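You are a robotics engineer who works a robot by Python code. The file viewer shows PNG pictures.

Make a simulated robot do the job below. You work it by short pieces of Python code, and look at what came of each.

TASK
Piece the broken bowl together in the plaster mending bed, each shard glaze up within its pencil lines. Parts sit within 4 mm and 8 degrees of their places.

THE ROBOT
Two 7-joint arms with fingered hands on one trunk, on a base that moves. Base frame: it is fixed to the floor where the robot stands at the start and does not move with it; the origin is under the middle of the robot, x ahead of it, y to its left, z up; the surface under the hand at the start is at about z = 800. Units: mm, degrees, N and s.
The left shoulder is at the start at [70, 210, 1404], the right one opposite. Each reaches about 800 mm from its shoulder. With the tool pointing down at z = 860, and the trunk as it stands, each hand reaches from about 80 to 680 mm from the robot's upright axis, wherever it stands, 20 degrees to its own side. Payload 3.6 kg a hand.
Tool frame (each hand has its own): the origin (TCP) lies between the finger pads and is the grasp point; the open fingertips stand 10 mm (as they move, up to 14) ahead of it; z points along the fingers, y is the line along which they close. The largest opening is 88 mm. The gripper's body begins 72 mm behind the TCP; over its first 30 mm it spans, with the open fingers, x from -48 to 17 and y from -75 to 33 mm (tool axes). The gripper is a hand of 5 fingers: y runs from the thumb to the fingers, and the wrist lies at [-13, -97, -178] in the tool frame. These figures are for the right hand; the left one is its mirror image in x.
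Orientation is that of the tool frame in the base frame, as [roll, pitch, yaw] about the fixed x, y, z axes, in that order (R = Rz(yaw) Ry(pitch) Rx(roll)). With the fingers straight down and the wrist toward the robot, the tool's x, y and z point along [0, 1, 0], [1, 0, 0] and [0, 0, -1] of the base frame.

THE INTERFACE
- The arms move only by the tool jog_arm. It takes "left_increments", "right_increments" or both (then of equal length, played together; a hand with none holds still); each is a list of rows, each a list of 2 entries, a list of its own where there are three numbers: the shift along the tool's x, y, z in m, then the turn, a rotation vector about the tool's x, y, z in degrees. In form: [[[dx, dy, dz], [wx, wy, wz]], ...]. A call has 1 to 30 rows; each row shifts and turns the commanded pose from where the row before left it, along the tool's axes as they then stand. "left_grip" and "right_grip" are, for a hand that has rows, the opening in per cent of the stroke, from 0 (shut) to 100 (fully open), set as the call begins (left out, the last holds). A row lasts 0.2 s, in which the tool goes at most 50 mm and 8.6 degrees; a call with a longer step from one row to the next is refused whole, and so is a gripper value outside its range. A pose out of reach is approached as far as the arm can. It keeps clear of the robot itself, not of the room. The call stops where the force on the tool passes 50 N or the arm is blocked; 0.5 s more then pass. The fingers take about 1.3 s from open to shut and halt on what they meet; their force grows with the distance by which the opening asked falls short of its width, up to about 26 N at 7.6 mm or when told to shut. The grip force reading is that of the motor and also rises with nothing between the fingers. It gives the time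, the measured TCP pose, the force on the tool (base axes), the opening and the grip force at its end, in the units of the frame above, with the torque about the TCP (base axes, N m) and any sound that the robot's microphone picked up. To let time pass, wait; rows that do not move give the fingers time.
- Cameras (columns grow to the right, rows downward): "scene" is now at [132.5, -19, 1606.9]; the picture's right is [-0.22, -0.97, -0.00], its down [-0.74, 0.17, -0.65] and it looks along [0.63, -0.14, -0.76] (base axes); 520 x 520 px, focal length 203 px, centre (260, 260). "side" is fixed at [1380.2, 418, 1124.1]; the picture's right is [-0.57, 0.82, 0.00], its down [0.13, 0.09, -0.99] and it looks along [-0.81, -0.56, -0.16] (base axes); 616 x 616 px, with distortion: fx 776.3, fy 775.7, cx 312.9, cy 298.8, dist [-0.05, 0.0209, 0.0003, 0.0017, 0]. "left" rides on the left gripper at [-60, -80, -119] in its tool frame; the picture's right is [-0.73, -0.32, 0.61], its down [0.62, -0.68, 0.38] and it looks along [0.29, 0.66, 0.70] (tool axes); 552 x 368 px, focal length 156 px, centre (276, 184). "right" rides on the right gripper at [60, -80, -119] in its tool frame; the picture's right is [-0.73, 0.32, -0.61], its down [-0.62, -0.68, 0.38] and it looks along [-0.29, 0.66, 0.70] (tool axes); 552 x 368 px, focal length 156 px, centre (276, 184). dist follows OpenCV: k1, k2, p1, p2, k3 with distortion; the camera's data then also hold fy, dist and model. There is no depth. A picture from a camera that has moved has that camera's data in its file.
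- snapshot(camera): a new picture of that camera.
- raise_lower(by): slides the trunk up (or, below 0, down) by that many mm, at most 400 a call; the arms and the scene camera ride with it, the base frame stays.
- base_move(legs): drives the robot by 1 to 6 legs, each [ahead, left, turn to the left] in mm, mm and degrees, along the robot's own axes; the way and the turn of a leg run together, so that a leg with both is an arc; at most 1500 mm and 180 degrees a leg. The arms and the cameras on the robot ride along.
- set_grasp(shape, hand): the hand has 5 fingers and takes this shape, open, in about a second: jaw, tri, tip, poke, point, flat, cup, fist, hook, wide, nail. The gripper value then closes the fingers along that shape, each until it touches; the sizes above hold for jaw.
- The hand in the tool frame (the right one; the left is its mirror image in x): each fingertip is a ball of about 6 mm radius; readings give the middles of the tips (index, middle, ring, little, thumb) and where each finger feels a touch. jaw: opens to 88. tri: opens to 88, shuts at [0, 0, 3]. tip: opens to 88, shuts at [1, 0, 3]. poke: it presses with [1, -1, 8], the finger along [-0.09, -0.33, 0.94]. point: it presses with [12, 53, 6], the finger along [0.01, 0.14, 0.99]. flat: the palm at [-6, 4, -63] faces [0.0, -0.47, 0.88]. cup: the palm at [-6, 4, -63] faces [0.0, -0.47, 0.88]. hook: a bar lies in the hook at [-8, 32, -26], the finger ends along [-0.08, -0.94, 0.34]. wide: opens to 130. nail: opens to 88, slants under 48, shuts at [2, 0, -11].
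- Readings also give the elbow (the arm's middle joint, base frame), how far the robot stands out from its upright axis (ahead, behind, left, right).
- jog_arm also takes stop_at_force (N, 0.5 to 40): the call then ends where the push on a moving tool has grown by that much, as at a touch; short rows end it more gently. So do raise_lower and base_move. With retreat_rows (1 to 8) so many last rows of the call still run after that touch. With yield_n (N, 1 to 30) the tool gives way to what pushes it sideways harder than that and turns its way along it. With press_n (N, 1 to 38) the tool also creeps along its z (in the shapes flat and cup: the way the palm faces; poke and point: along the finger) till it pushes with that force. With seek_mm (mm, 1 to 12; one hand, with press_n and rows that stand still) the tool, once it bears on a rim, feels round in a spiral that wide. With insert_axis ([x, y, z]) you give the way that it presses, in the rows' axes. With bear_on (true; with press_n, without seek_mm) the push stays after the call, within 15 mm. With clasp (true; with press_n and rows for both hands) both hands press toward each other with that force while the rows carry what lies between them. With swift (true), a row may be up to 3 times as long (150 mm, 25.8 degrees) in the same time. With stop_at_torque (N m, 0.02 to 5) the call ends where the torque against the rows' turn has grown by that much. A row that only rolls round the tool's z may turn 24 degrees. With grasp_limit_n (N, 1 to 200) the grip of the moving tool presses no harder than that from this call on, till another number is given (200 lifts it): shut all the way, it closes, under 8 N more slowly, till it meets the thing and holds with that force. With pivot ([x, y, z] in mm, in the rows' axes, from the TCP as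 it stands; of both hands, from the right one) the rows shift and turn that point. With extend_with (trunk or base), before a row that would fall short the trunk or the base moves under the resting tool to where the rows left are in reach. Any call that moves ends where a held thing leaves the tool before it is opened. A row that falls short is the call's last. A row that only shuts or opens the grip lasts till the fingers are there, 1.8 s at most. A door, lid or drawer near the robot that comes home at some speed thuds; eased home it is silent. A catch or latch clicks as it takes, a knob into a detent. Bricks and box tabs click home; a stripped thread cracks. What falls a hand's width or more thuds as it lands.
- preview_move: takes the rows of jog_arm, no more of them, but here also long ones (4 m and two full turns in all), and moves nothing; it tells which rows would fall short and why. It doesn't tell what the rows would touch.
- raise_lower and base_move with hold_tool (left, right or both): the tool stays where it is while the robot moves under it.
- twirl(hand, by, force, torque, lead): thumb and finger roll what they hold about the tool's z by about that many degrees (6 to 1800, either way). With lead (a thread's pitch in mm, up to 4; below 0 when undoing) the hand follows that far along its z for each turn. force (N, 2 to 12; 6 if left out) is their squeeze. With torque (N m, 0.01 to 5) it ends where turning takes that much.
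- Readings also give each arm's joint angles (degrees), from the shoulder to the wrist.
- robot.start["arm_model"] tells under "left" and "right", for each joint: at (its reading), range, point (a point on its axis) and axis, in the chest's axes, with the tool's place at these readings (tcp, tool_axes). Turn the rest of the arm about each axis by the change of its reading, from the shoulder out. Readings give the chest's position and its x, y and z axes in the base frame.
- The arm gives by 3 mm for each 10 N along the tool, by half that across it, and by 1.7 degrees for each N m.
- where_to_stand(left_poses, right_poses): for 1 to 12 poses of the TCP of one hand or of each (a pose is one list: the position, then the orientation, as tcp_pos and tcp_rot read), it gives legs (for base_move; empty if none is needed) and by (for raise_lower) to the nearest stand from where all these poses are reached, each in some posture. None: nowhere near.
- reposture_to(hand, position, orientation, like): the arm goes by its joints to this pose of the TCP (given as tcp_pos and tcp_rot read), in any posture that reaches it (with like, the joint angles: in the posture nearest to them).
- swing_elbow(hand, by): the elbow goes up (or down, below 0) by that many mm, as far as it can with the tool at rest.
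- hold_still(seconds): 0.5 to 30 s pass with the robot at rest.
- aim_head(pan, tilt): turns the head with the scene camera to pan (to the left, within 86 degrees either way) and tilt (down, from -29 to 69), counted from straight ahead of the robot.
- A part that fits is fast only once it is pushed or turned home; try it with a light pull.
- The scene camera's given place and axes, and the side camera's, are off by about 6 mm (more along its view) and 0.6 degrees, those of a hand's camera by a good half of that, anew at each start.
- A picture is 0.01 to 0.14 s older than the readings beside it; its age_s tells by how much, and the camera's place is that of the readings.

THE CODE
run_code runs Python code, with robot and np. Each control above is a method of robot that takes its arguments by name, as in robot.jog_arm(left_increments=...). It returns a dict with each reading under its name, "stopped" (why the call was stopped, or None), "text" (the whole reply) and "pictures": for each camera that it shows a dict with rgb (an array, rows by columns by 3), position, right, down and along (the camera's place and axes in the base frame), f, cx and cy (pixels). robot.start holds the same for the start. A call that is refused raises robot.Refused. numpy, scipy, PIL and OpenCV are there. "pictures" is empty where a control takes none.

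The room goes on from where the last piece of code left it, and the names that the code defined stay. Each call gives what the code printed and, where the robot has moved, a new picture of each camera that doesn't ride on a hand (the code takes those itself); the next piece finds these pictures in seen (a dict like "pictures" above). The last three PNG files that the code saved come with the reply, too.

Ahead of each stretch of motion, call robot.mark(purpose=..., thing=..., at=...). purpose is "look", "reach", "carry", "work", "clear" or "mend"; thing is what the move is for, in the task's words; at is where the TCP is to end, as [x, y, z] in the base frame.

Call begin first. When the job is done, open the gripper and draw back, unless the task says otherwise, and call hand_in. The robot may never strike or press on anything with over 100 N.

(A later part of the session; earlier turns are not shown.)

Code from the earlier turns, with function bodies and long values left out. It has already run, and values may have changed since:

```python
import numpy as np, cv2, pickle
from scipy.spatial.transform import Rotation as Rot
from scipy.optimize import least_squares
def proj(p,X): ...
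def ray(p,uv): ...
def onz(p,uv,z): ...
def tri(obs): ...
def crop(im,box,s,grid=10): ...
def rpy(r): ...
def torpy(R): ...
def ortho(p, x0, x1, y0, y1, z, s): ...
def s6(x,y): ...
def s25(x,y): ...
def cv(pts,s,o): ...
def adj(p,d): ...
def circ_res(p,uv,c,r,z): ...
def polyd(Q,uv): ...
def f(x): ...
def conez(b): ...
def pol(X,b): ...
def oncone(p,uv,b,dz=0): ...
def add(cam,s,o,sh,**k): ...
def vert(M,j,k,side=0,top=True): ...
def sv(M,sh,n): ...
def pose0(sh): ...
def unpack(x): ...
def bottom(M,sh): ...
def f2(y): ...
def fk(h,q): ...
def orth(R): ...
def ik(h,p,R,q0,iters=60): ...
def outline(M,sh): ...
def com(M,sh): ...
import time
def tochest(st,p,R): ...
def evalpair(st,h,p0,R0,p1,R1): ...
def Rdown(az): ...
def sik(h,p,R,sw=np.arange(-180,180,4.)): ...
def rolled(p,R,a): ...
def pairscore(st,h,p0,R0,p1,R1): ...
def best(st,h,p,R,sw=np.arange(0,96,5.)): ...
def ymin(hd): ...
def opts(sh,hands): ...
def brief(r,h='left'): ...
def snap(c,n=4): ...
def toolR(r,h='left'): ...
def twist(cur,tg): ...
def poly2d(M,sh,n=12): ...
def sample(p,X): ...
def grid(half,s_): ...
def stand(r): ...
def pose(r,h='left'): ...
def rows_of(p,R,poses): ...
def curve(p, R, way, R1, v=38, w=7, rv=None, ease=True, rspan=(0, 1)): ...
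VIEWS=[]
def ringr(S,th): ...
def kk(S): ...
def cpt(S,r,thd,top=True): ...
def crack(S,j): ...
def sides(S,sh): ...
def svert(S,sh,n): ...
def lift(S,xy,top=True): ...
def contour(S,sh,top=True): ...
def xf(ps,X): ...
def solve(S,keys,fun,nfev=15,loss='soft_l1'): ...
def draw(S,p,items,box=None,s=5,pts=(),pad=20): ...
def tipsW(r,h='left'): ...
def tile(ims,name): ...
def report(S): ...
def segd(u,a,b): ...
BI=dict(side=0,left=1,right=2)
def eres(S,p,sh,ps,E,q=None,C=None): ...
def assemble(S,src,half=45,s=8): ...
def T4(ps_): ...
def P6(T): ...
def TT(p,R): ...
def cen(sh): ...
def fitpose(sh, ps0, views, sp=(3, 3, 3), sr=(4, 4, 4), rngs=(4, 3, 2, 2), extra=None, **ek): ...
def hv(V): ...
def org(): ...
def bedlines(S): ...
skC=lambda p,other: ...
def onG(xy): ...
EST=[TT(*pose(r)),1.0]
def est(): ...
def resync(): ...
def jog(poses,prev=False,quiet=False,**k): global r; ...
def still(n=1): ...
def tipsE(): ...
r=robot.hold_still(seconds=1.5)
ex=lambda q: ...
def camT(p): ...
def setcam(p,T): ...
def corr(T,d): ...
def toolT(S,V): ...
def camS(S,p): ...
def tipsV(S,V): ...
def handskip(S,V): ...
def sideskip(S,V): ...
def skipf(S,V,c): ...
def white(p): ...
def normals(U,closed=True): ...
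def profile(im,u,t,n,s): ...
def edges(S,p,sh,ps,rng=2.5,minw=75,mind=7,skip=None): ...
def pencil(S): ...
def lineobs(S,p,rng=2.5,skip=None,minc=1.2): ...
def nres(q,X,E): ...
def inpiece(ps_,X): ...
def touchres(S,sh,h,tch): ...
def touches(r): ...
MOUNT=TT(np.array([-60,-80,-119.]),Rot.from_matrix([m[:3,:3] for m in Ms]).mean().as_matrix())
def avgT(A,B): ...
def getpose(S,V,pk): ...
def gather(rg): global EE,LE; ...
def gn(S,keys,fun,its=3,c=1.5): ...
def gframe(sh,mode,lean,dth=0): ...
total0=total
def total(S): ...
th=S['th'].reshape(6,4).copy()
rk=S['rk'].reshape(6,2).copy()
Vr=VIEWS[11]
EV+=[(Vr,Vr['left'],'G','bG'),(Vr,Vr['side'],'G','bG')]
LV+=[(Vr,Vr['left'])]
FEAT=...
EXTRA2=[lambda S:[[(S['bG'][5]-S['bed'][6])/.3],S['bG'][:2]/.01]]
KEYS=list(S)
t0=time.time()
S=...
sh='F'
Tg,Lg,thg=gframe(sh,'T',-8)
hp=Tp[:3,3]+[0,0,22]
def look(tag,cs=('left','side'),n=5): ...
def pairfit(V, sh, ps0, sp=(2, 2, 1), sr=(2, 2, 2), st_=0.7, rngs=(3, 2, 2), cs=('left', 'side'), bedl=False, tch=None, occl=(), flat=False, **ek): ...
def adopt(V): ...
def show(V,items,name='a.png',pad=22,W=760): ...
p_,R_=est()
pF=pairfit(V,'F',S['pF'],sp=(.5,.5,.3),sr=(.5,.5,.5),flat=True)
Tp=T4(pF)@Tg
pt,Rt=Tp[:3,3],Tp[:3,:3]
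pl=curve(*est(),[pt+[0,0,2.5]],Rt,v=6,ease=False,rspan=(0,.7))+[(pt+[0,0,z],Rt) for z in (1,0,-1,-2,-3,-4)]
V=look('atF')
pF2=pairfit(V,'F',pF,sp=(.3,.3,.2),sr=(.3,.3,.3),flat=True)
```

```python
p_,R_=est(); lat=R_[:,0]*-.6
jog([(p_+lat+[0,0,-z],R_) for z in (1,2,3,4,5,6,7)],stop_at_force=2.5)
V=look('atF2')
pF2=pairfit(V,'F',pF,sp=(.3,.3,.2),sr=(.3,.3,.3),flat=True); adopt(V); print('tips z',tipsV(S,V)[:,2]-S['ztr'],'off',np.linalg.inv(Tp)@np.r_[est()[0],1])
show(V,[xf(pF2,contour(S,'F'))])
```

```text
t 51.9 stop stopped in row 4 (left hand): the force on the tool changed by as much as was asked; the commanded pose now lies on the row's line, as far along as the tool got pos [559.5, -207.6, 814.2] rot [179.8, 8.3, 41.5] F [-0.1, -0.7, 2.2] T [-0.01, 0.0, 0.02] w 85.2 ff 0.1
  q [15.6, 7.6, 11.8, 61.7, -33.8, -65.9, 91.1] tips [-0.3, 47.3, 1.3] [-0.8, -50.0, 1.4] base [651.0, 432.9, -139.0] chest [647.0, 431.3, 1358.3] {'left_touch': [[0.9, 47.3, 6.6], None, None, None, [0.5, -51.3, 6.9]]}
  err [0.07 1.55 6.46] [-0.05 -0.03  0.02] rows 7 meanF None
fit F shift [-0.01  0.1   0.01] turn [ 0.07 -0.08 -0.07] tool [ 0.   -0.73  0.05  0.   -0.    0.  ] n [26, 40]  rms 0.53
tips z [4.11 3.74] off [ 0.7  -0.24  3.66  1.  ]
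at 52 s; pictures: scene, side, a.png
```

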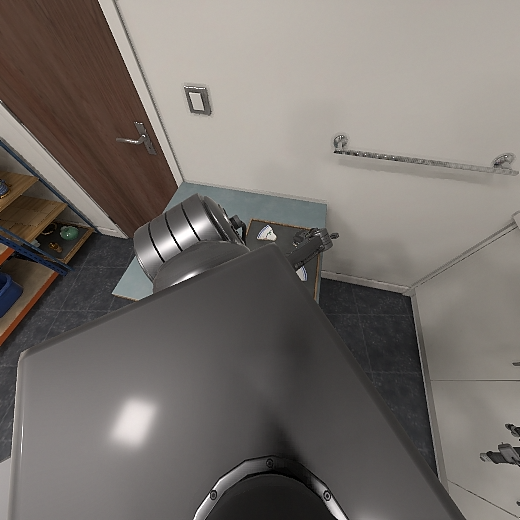

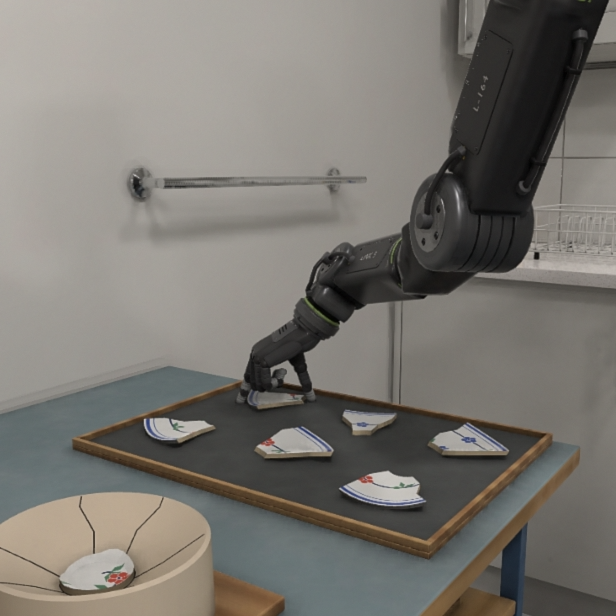

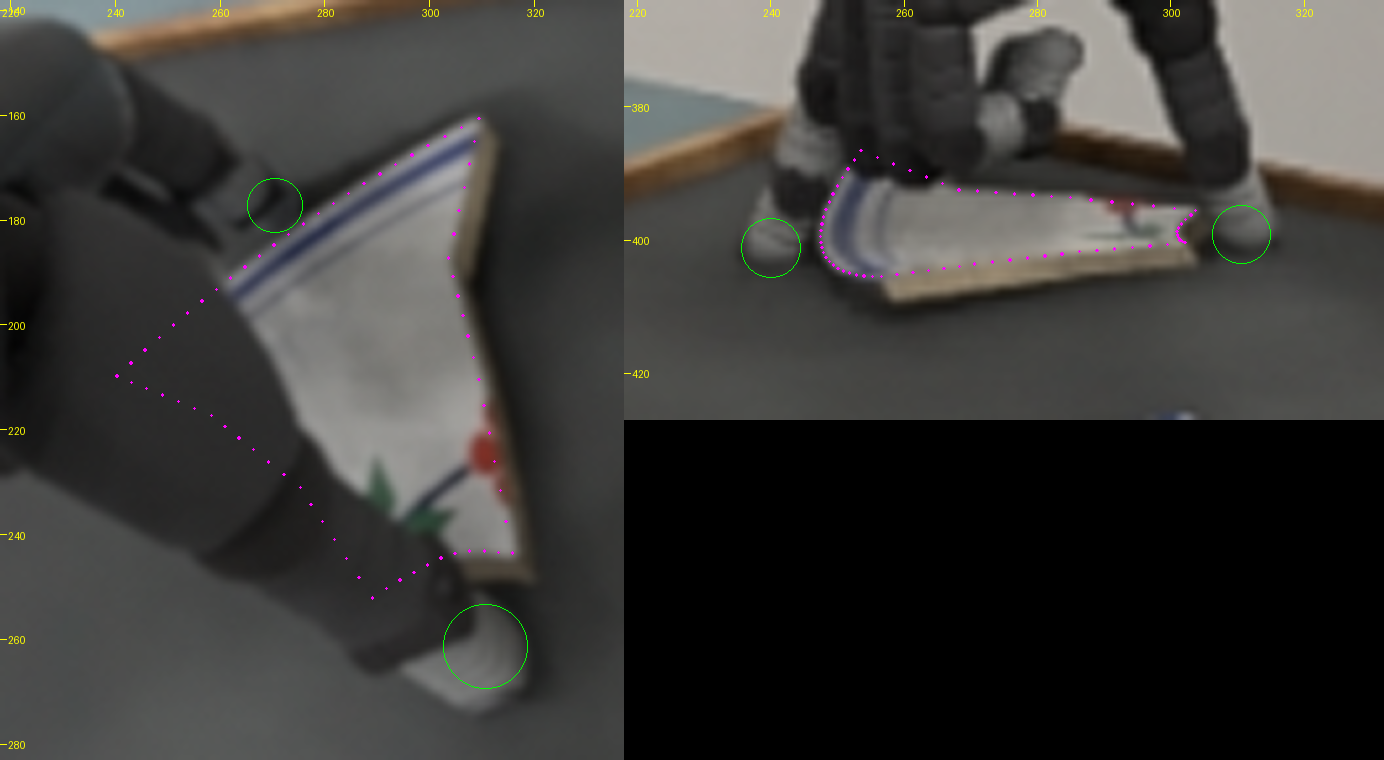

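```python
robot.mark(purpose='reach',thing='wall shard',at=est()[0].tolist())
jog(still(),left_grip=0,grasp_limit_n=6,press_n=3)
V=look('gripF')
pF3=pairfit(V,'F',pF,sp=(3,3,1),sr=(2,2,3),rngs=(4,3,2)); adopt(V); print('tips z',tipsV(S,V)[:,2]-807.4)
show(V,[xf(pF3,contour(S,'F'))])
```

```text
t 52.9 stop None pos [559.4, -208.6, 815.1] rot [179.9, 8.4, 41.5] F [-1.1, 0.8, 4.8] T [0.17, 0.13, -0.02] w 66.5 ff 5.3
  q [15.6, 7.5, 11.9, 62.0, -33.5, -66.1, 90.9] tips [0.5, 40.6, 2.8] [0.2, -43.3, 1.4] base [651.0, 433.0, -139.0] chest [647.0, 432.0, 1358.8] {'left_touch': [[2.2, 39.9, 5.1], None, None, None, [2.8, -46.2, 7.6]]}
  err [-0.02  0.35  1.08] [ 0.05  0.11 -0.12] rows 1 meanF None
fit F shift [-0.81  0.74  0.03] turn [ 0.94 -1.48 -0.04] tool [ 0.12 -0.24  0.16 -0.   -0.    0.  ] n [24, 30]  rms 0.64
tips z [4.84 6.11]
at 53 s; pictures: scene, side, a.png
```

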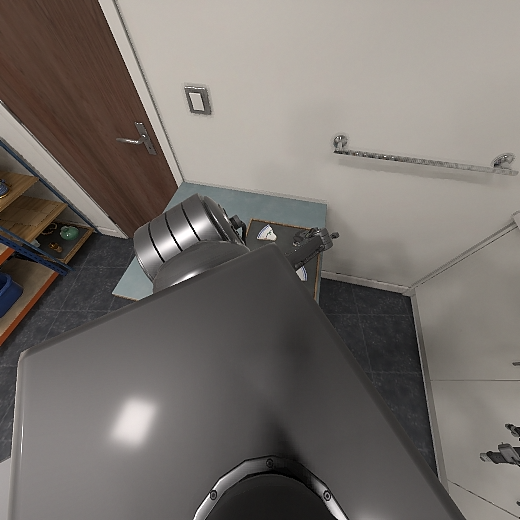

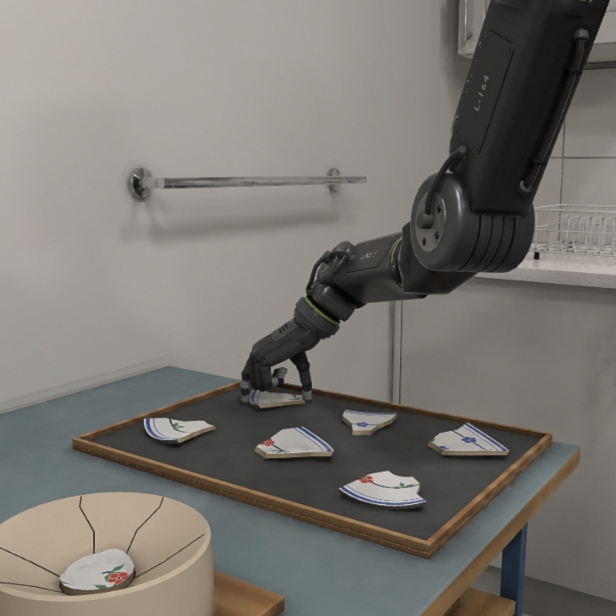

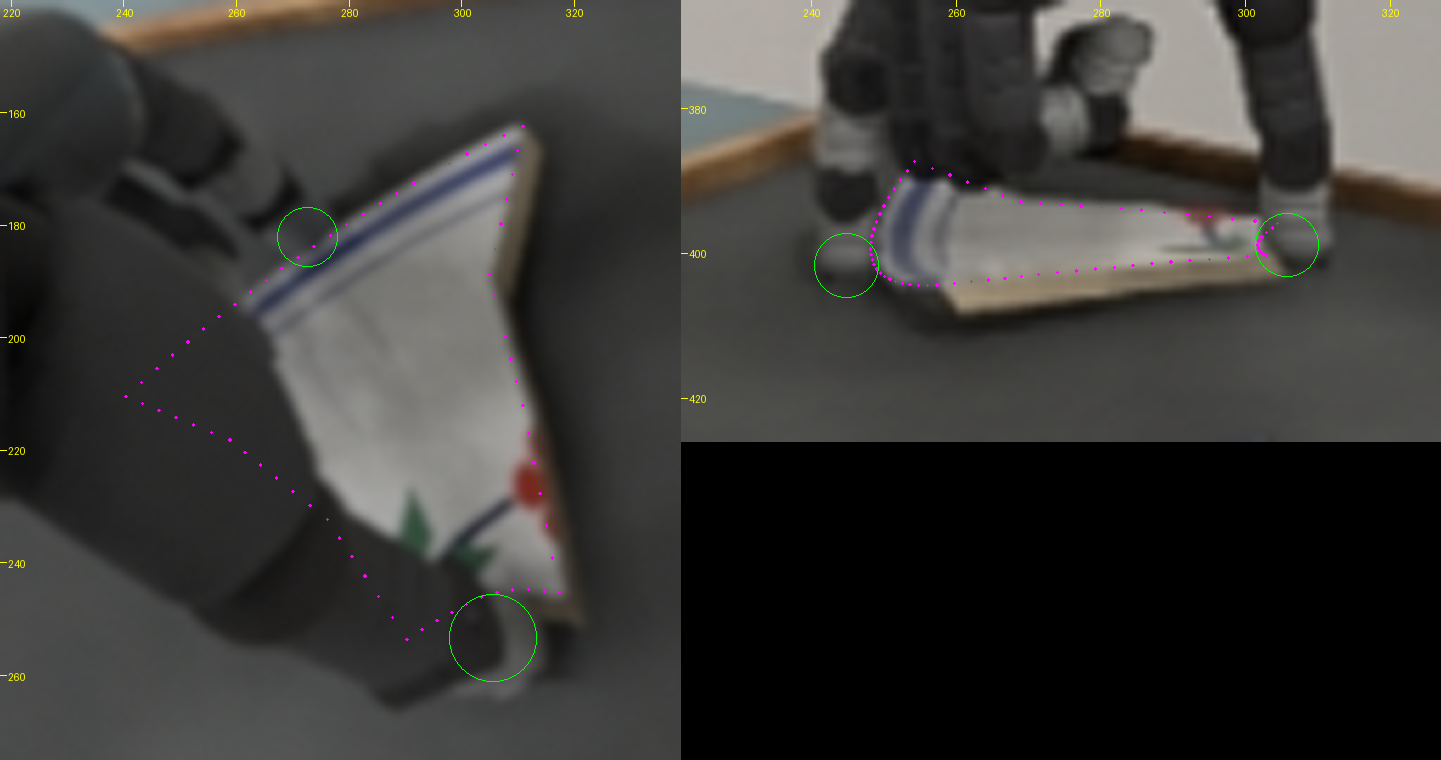

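```python
p_,R_=est()
robot.mark(purpose='carry',thing='wall shard',at=(p_+[0,0,6]).tolist())
jog([(p_+[0,0,z],R_) for z in (.4,.8,1.3,2.2,4,6.5)])
Va=look('liftF')
pF4=pairfit(Va,'F',pF3+[0,0,0,0,0,4],sp=(3,3,4),sr=(4,4,3),rngs=(4,3,2)); 
show(Va,[xf(pF4,contour(S,'F'))])
```

```text
t 54.8 stop None pos [560.3, -208.0, 821.4] rot [-180.0, 8.2, 41.6] F [-0.2, 0.3, 2.8] T [0.06, 0.07, -0.01] w 60.1 ff 5.6
  q [14.9, 7.4, 12.2, 64.1, -33.1, -67.2, 89.8] tips [-1.1, 32.8, 4.2] [-0.2, -36.3, 2.4] base [651.0, 432.9, -139.0] chest [645.3, 431.8, 1359.4] {'left_touch': [[-0.1, 34.7, 8.7], None, None, None, [4.3, -38.4, 8.8]]}
  err [ 0.85  1.16 -0.11] [ 0.21 -0.08  0.01] rows 6 meanF None
fit F shift [-0.1  -0.51 -4.03] turn [-2.8   3.14 -1.03] tool [ 0.08 -0.01 -0.04  0.   -0.   -0.  ] n [24, 27]  rms 0.47
at 55 s; pictures: scene, side, a.png
```

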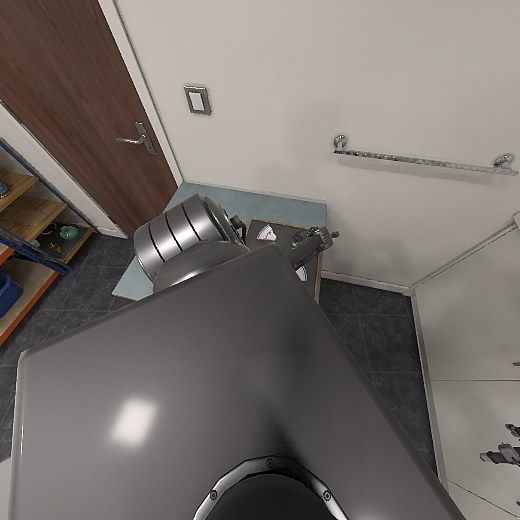

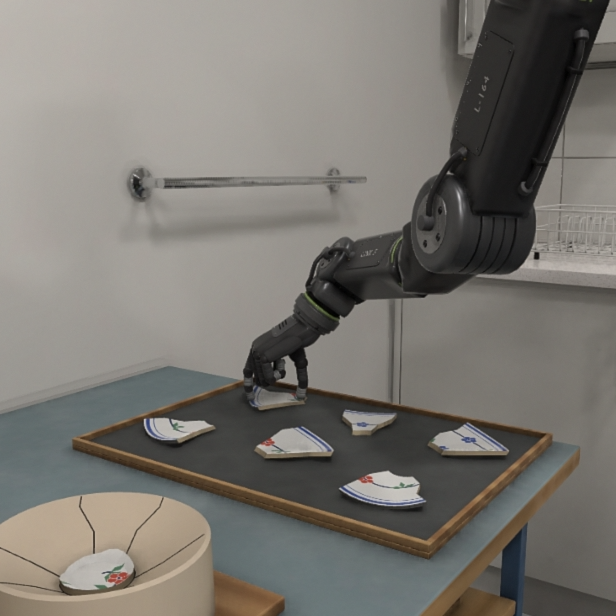

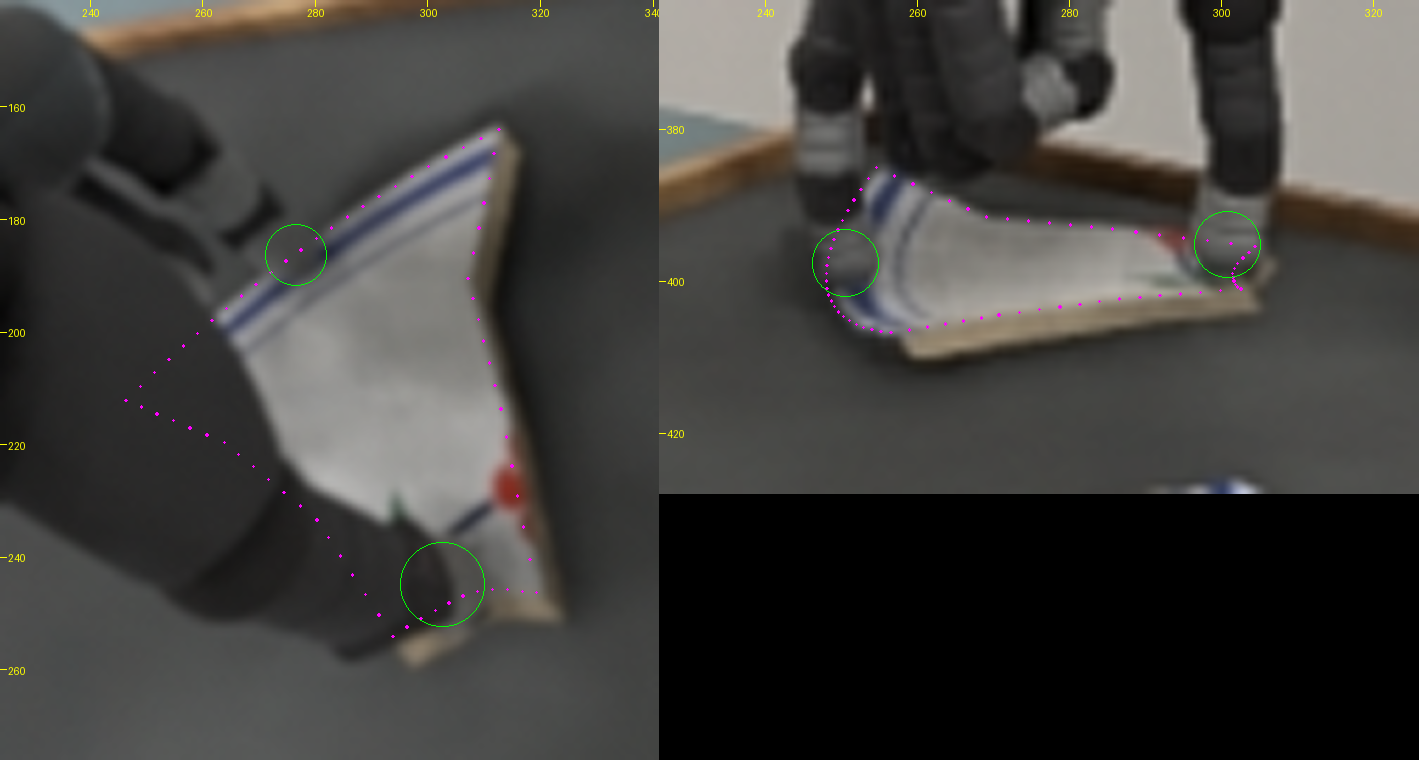

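```python
adopt(Va); pF=pF4.copy()
p_,R_=est()
robot.mark(purpose='mend',thing='wall shard',at=(p_+[0,0,-7]).tolist())
jog([(p_+[0,0,1],R_)]*3,left_grip=100)
V=look('reopenF')
pF=pairfit(V,'F',pF,sp=(3,3,1),sr=(4,4,3),rngs=(4,3,2),flat=True); adopt(V)
def flatten(sh,ps_):
    Tg0=gframe(sh,'T',0)[0]; W=T4(ps_)@Tg0; az=np.degrees(np.arctan2(W[1,1],W[0,1])); return P6(TT(W[:3,3],Rdown(az))@np.linalg.inv(Tg0))
Tp=T4(flatten('F',pF))@Tg; pt,Rt=Tp[:3,3].copy(),Tp[:3,:3]; pt[2]=814.6; print(pt)
jog([(pt+[0,0,z],Rt) for z in (4,1.5,.5,-.3,-1,-1.7)],stop_at_force=1.8)
jog(still(),left_grip=0,grasp_limit_n=4)
V=look('gripF2')
p_,R_=est()
jog([(p_+[0,0,8],R_)])
Va=look('liftF2')
tile([crop(v['side']['rgb']*1.3,(230,365,325,420),8,10) for v in (V,Va)],'b.png')
tile([crop(v['left']['rgb']*1.3,(235,150,335,275),6,10) for v in (V,Va)],'a.png')
```

```text
t 56.0 stop None pos [560.5, -208.0, 821.8] rot [179.9, 8.2, 41.6] F [0.2, -0.2, 0.4] T [0.01, 0.01, -0.03] w 82.3 ff 0.1
  q [14.9, 7.4, 12.1, 64.2, -33.2, -67.3, 89.8] tips [0.1, 48.2, 1.7] [-0.5, -50.2, 1.4] base [651.0, 432.9, -139.0] chest [645.4, 431.6, 1359.4] {}
  err [ 0.79  0.77 -0.54] [ 0.05 -0.13  0.03] rows 3 meanF [-0.12, 0.16, -0.18]
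fit F shift [-0.55  0.96  0.07] turn [ 1.85 -1.81  0.58] tool [-0.13  0.28 -0.62  0.01 -0.   -0.  ] n [32, 58]  rms 0.54
[ 558.01 -208.02  814.6 ]
t 60.0 stop stopped in row 6 (left hand): the force on the tool changed by as much as was asked; the commanded pose now lies on the row's line, as far along as the tool got pos [557.9, -208.8, 813.4] rot [-180.0, 8.2, 40.6] F [0.0, -0.3, 0.7] T [0.01, 0.03, 0.01] w 80.9 ff 0.1
  q [15.5, 7.5, 11.8, 62.0, -33.4, -65.7, 90.2] tips [-0.8, 49.4, 2.1] [-0.5, -50.2, 1.4] base [651.0, 433.0, -139.0] chest [645.3, 431.6, 1359.3] {'left_touch': [[1.1, 49.9, 6.6], None, None, None, [0.8, -50.1, 7.2]]}
  err [-0.11 -0.78  0.5 ] [-0.13  0.15 -0.37] rows 6 meanF None
t 61.0 stop None pos [558.2, -209.4, 816.2] rot [-179.9, 8.2, 40.7] F [-1.0, 0.5, 5.0] T [0.05, 0.04, 0.0] w 71.5 ff 4.4
  q [15.5, 7.5, 11.9, 62.2, -33.2, -65.8, 89.9] tips [-0.3, 40.6, 3.5] [-0.3, -42.3, 1.4] base [651.0, 433.0, -139.0] chest [646.0, 431.8, 1360.3] {'left_touch': [[2.0, 42.1, 6.6], None, None, None, [2.8, -44.6, 6.9]]}
  err [ 0.3 -0.6  2.8] [0.08 0.06 0.09] rows 1 meanF [-0.31, 0.47, 3.18]
t 61.8 stop None pos [557.8, -207.9, 821.2] rot [-179.9, 8.2, 40.8] F [0.3, -0.6, -0.3] T [0.0, 0.04, -0.02] w 68.5 ff 4.3
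  q [15.0, 7.4, 12.0, 64.1, -33.0, -67.1, 89.0] tips [0.1, 37.2, 3.8] [0.2, -37.8, 3.3] base [651.0, 432.9, -139.0] chest [645.4, 431.1, 1358.4] {'left_touch': [[0.3, 33.1, 5.1], None, None, None, [4.3, -40.7, 9.1]]}
  err [ 0.08  1.77 -2.78] [ 0.02 -0.    0.07] rows 1 meanF None
at 62 s; pictures: scene, side, b.png, a.png
```

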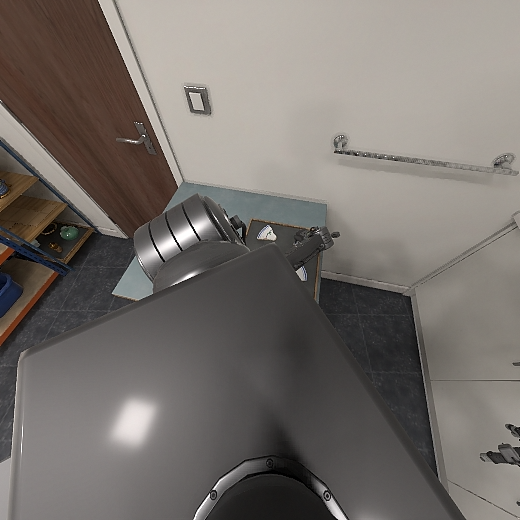

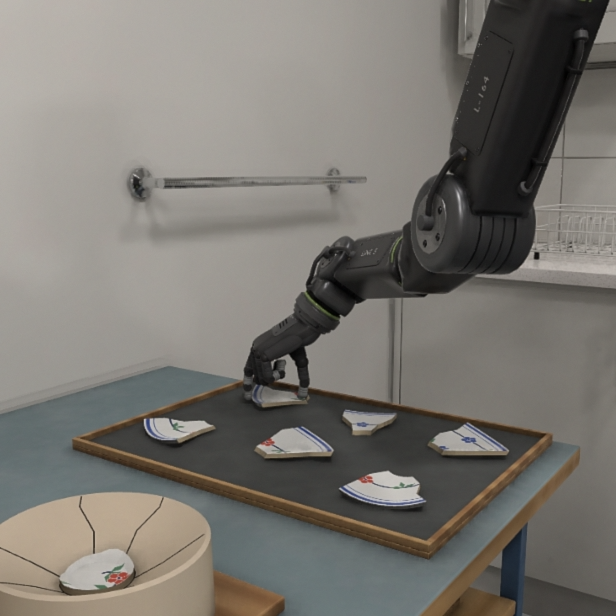

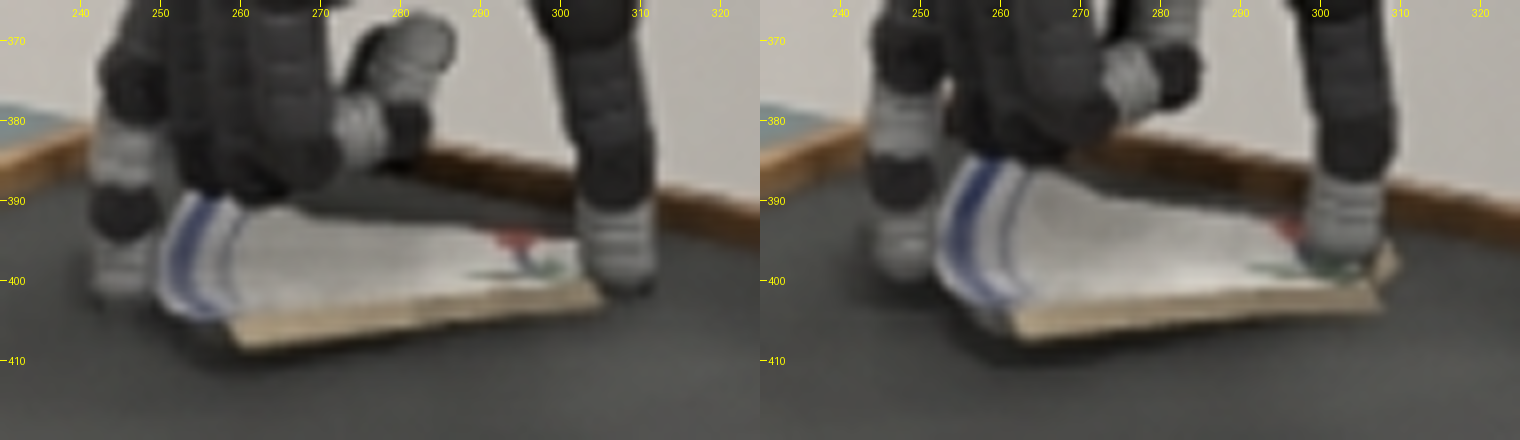

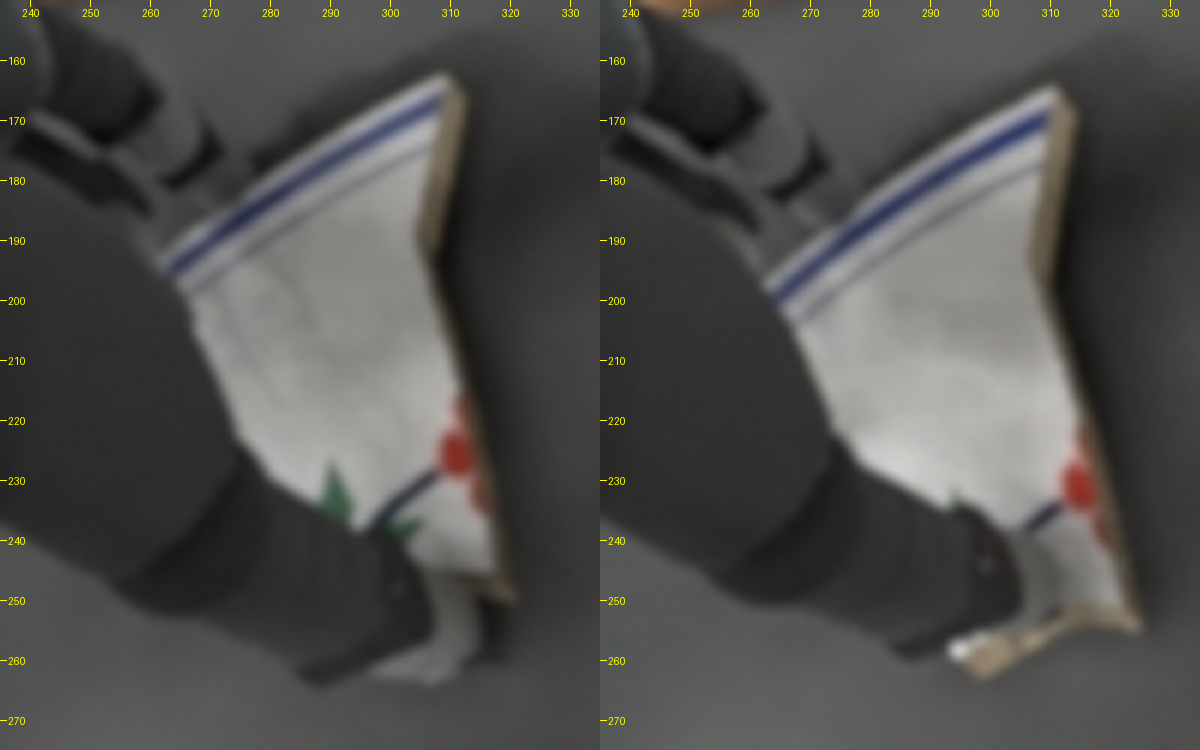

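```python
p_,R_=est()
robot.mark(purpose='mend',thing='wall shard',at=(p_+[0,0,8]).tolist())
jog([(p_+[0,0,4],R_),(p_+[0,0,8],R_)]+[(p_+[0,0,8],R_)]*3)
Vb=look('liftF3')
tile([crop(v['side']['rgb']*1.3,(230,365,325,420),8,10) for v in (Va,Vb)],'b.png')
tile([crop(v['left']['rgb']*1.3,(235,150,335,275),6,10) for v in (Va,Vb)],'a.png')
```

```text
t 62.9 stop stopped in row 3 (left hand): the held thing left the tool; the commanded pose is now the measured one pos [558.5, -209.7, 825.6] rot [-180.0, 8.2, 40.6] F [-0.1, 0.1, 0.0] T [0.01, 0.01, -0.03] w 46.1 ff 0.0
  q [14.9, 7.4, 12.1, 65.2, -32.9, -67.7, 88.5] tips [0.7, 28.8, 3.0] [0.8, -30.6, 2.1] base [651.0, 433.0, -139.0] chest [645.2, 430.8, 1358.5] {}
  err [ 1.02 -1.72 -4.2 ] [-0.05 -0.05 -0.2 ] rows 5 meanF None
at 64 s; pictures: scene, side, b.png, a.png
```

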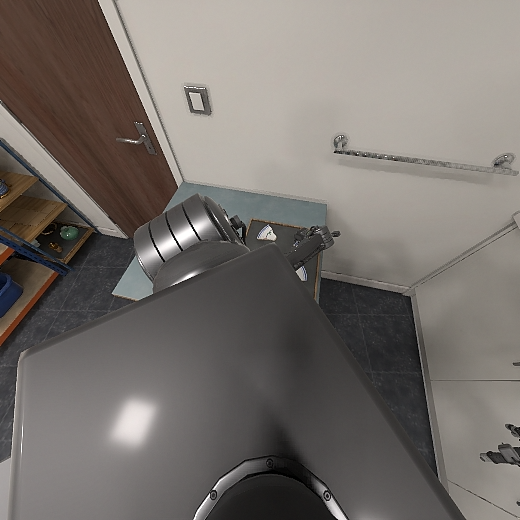

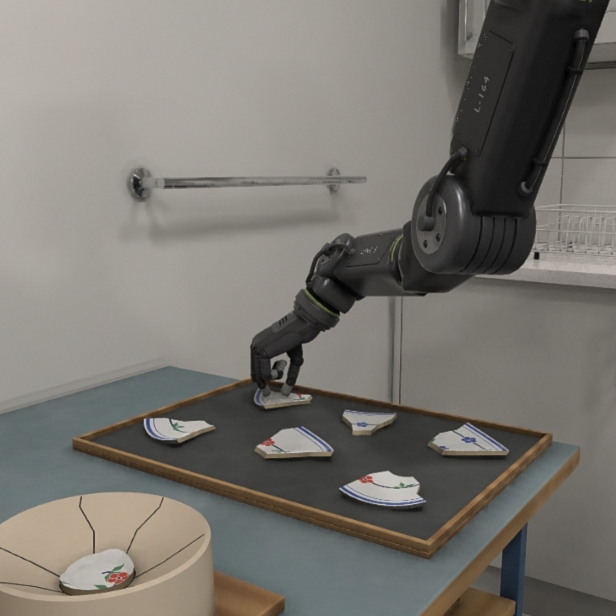

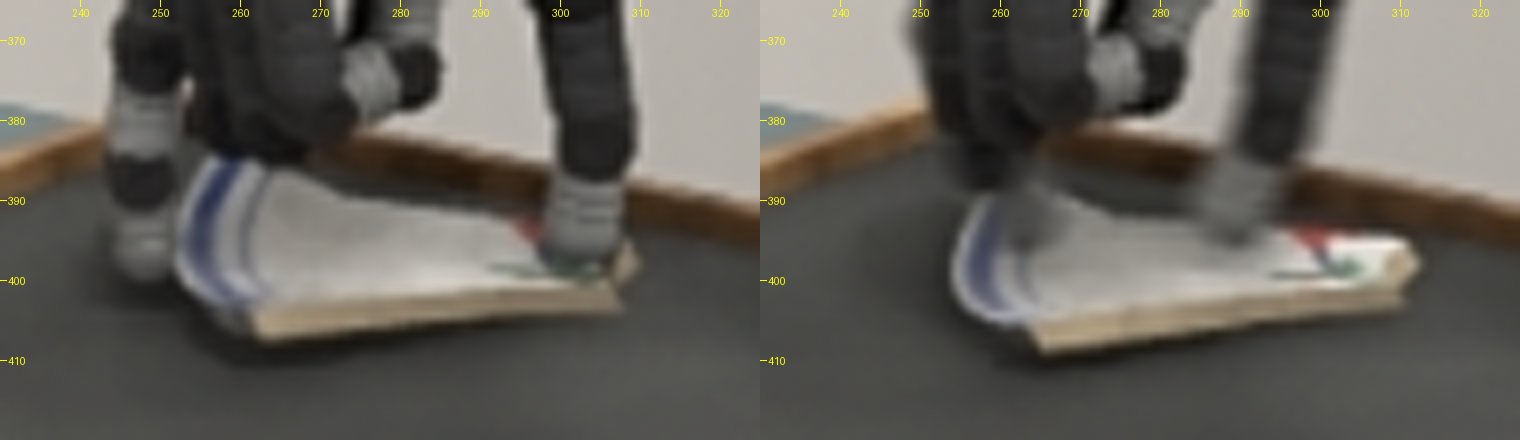

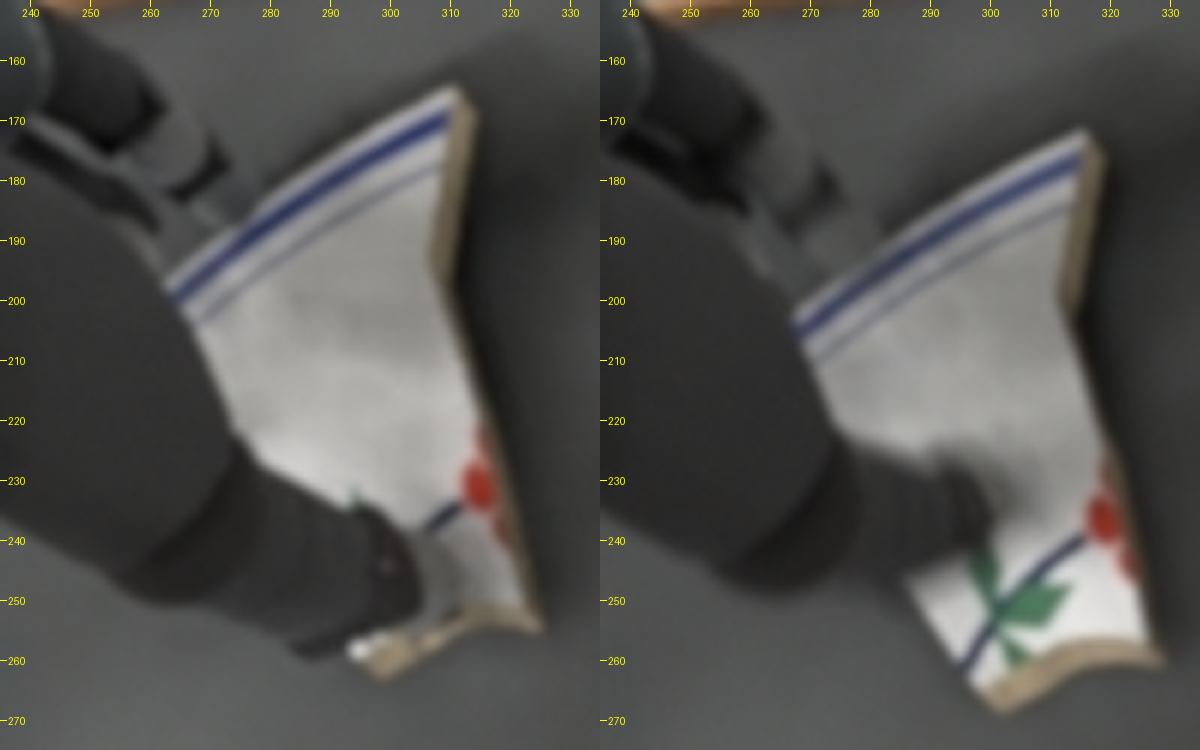

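```python
robot.mark(purpose='mend',thing='wall shard',at=est()[0].tolist())
r=robot.set_grasp(shape='nail',hand='left'); brief(r); resync()
Vn=[look('nail88')]
p_,R_=est()
jog([(p_,R_)],left_grip=55,grasp_limit_n=200); print(r['left_fingertips'])
Vn.append(look('nail48',n=8))
tile([draw(S,dict(v['side'],rgb=v['side']['rgb']*1.4),[],(225,335,325,415),7.5,tipsV(S,v)) for v in Vn],'b.png')
tile([draw(S,dict(v['left'],rgb=v['left']['rgb']*1.4),[],(215,135,335,275),6,tipsV(S,v)) for v in Vn],'a.png')
```

```text
t 65.4 stop None pos [558.6, -209.7, 825.7] rot [-180.0, 8.2, 40.6] F [0.9, -0.1, 0.6] T [-0.03, 0.0, -0.03] w 79.4 ff 0.1
  q [14.9, 7.4, 12.1, 65.2, -32.9, -67.7, 88.5] tips [-0.4, 45.0, 3.2] [-0.9, -47.4, 1.8] base [651.0, 432.9, -139.0] chest [645.3, 430.9, 1358.5] {}
t 68.7 stop None pos [558.6, -209.7, 825.7] rot [-180.0, 8.2, 40.6] F [0.2, 0.4, -0.7] T [-0.04, 0.01, -0.02] w 48.0 ff 0.1
  q [14.9, 7.4, 12.1, 65.2, -32.9, -67.7, 88.5] tips [0.3, 28.5, -10.2] [-0.1, -29.9, -10.8] base [651.0, 432.9, -139.0] chest [645.3, 430.9, 1358.5] {}
  err [ 0.76 -0.6   0.17] [ 0.03  0.01 -0.09] rows 1 meanF [0.15, 0.08, 0.18]
[[0.3, 28.5, -10.2], [6.7, -3.5, -38.5], [21.1, -6.0, -47.0], [30.9, -7.2, -52.0], [-0.1, -29.9, -10.8]]
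at 69 s; pictures: scene, side, b.png, a.png
```

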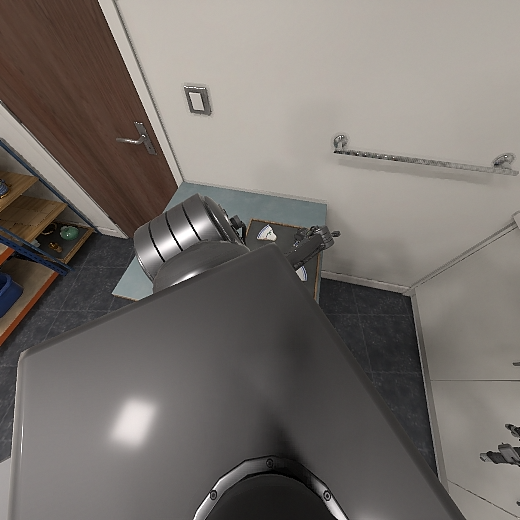

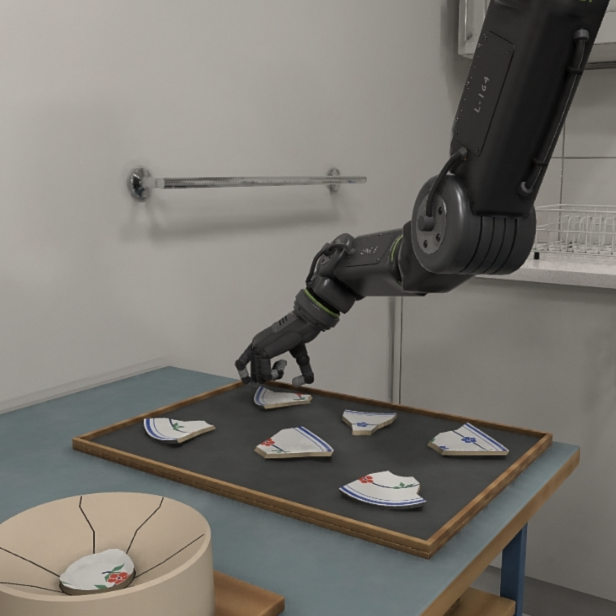

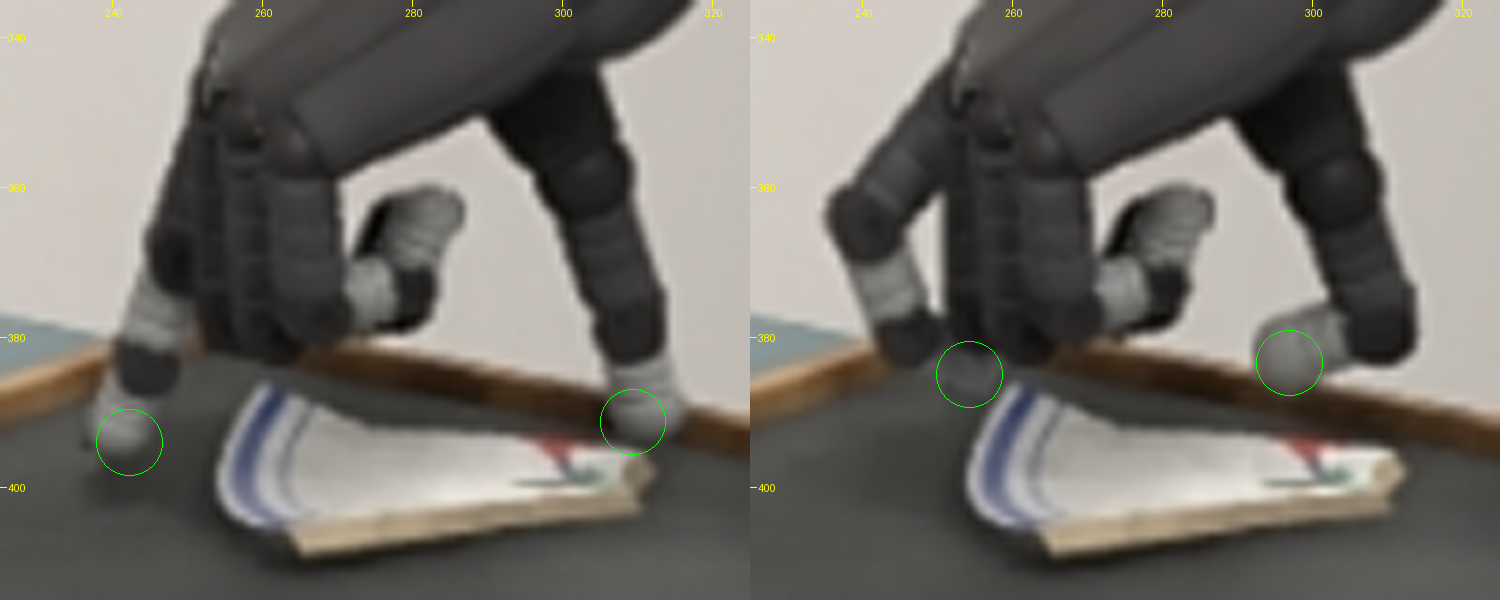

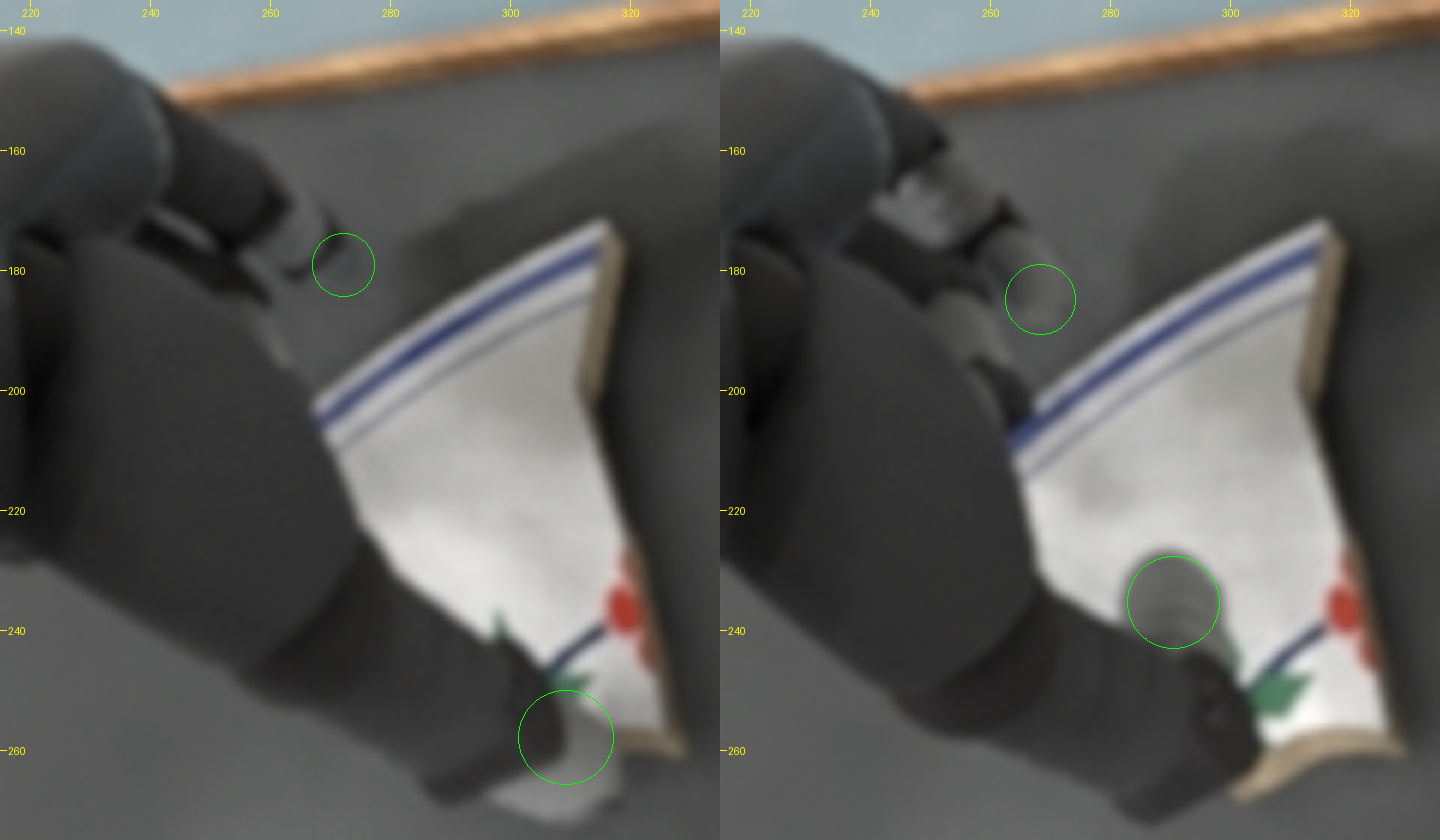

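```python
V=Vn[1]
def handskip(S,V):
    q=camS(S,V['left']); T=toolT(S,V); ti,tt=proj(q,tipsV(S,V)); nail=V['r']['left_shape']=='nail'
    tp=np.array(V['r']['left_fingertips']); ip=proj(q,T[:3,3]+T[:3,:3]@(tp[4]+[0,-15.5,-5.5]))[0] if nail and tp[4][2]<-4 else tt
    def sk(i,u):
        d,t=segd(u,ip,(225,205)); d2,t2=segd(u,ti,(225,160))
        return d<13+t*28 or d2<8+t2*14 or u[0]<222 or segd(u,tt,ip+1e-3)[0]<11
    return sk
pF=pairfit(V,'F',pF+[0,0,0,-3,3,0],sp=(4,4,1),sr=(4,4,3),rngs=(5,3,2),flat=True); adopt(V)
show(V,[xf(pF,contour(S,'F'))])
ZT=S['ztr'][0]; DZ=807.4-ZT     # touch says the tray lies this much lower in the tool's readings
def thc0(sh): c=cen(sh); return np.degrees(np.arctan2(c[1],c[0]))%360
def rollpose(sh,ps_,thc):
    # the cone rolled on the tray without slip until generator thc lies on it
    a=np.arctan(kk(S)); apex=np.array([0,0,-20*kk(S)]); W=T4(ps_); n=W[:3,:3].T@[0,0,1.]; th0=np.degrees(np.arctan2(-n[1],-n[0]))
    g=W[:3,:3]@(np.array([np.cos(np.radians(th0))*np.cos(a),np.sin(np.radians(th0))*np.cos(a),np.sin(a)])); az=np.degrees(np.arctan2(g[1],g[0]))
    d=(thc-th0+180)%360-180; R=(Rot.from_euler('z',az+d*np.cos(a),degrees=True)*Rot.from_euler('y',a)*Rot.from_euler('z',-thc,degrees=True)).as_matrix()
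    A=xf(ps_,apex[None])[0]; A[2]=ZT; return P6(TT(A-R@apex,R))
def edgeth(sh,side,rq):
    rl,tl,rr,tr=sides(S,sh); return np.interp(rq,rl,tl) if side>0 else np.interp(rq,rr,tr)
sh='F'; rP=74; thP=edgeth(sh,1,rP)-np.degrees(4.5/rP); pr=rollpose(sh,pF,thP-2); Pw=xf(pr,cpt(S,rP,thP)[None])[0]; print(thP,Pw)
for thQ in (311,314,317,320,323):
    Qt=xf(pr,cpt(S,S['m'][0],thQ)[None])[0]; Qb=xf(pr,cpt(S,S['m'][0],thQ,False)[None])[0]; d=Qt-Pw
    rad=xf(pr,cpt(S,S['m'][0],thQ)[None])[0]-xf(pr,cpt(S,50,thQ)[None])[0]
    print(thQ,'PQ %.1f az %.1f radial az %.1f gap %.1f top %.1f'%(np.hypot(*d[:2]),np.degrees(np.arctan2(d[1],d[0])),np.degrees(np.arctan2(rad[1],rad[0])),Qb[2]-ZT,Qt[2]-ZT))
```

```text
fit F shift [-1.68  2.79 -0.03] turn [0.12 0.1  0.45] tool [-0.01  0.02 -0.06  0.   -0.   -0.  ] n [33, 56]  rms 0.45
354.82421834317074 [ 583.95 -193.59  813.74]
311 PQ 62.3 az -122.3 radial az -66.0 gap 12.0 top 16.9
314 PQ 58.7 az -119.8 radial az -63.6 gap 10.4 top 15.3
317 PQ 55.1 az -117.2 radial az -61.2 gap 8.9 top 13.8
320 PQ 51.5 az -114.4 radial az -58.7 gap 7.5 top 12.4
323 PQ 47.8 az -111.4 radial az -56.3 gap 6.2 top 11.1
at 69 s; pictures: a.png
```

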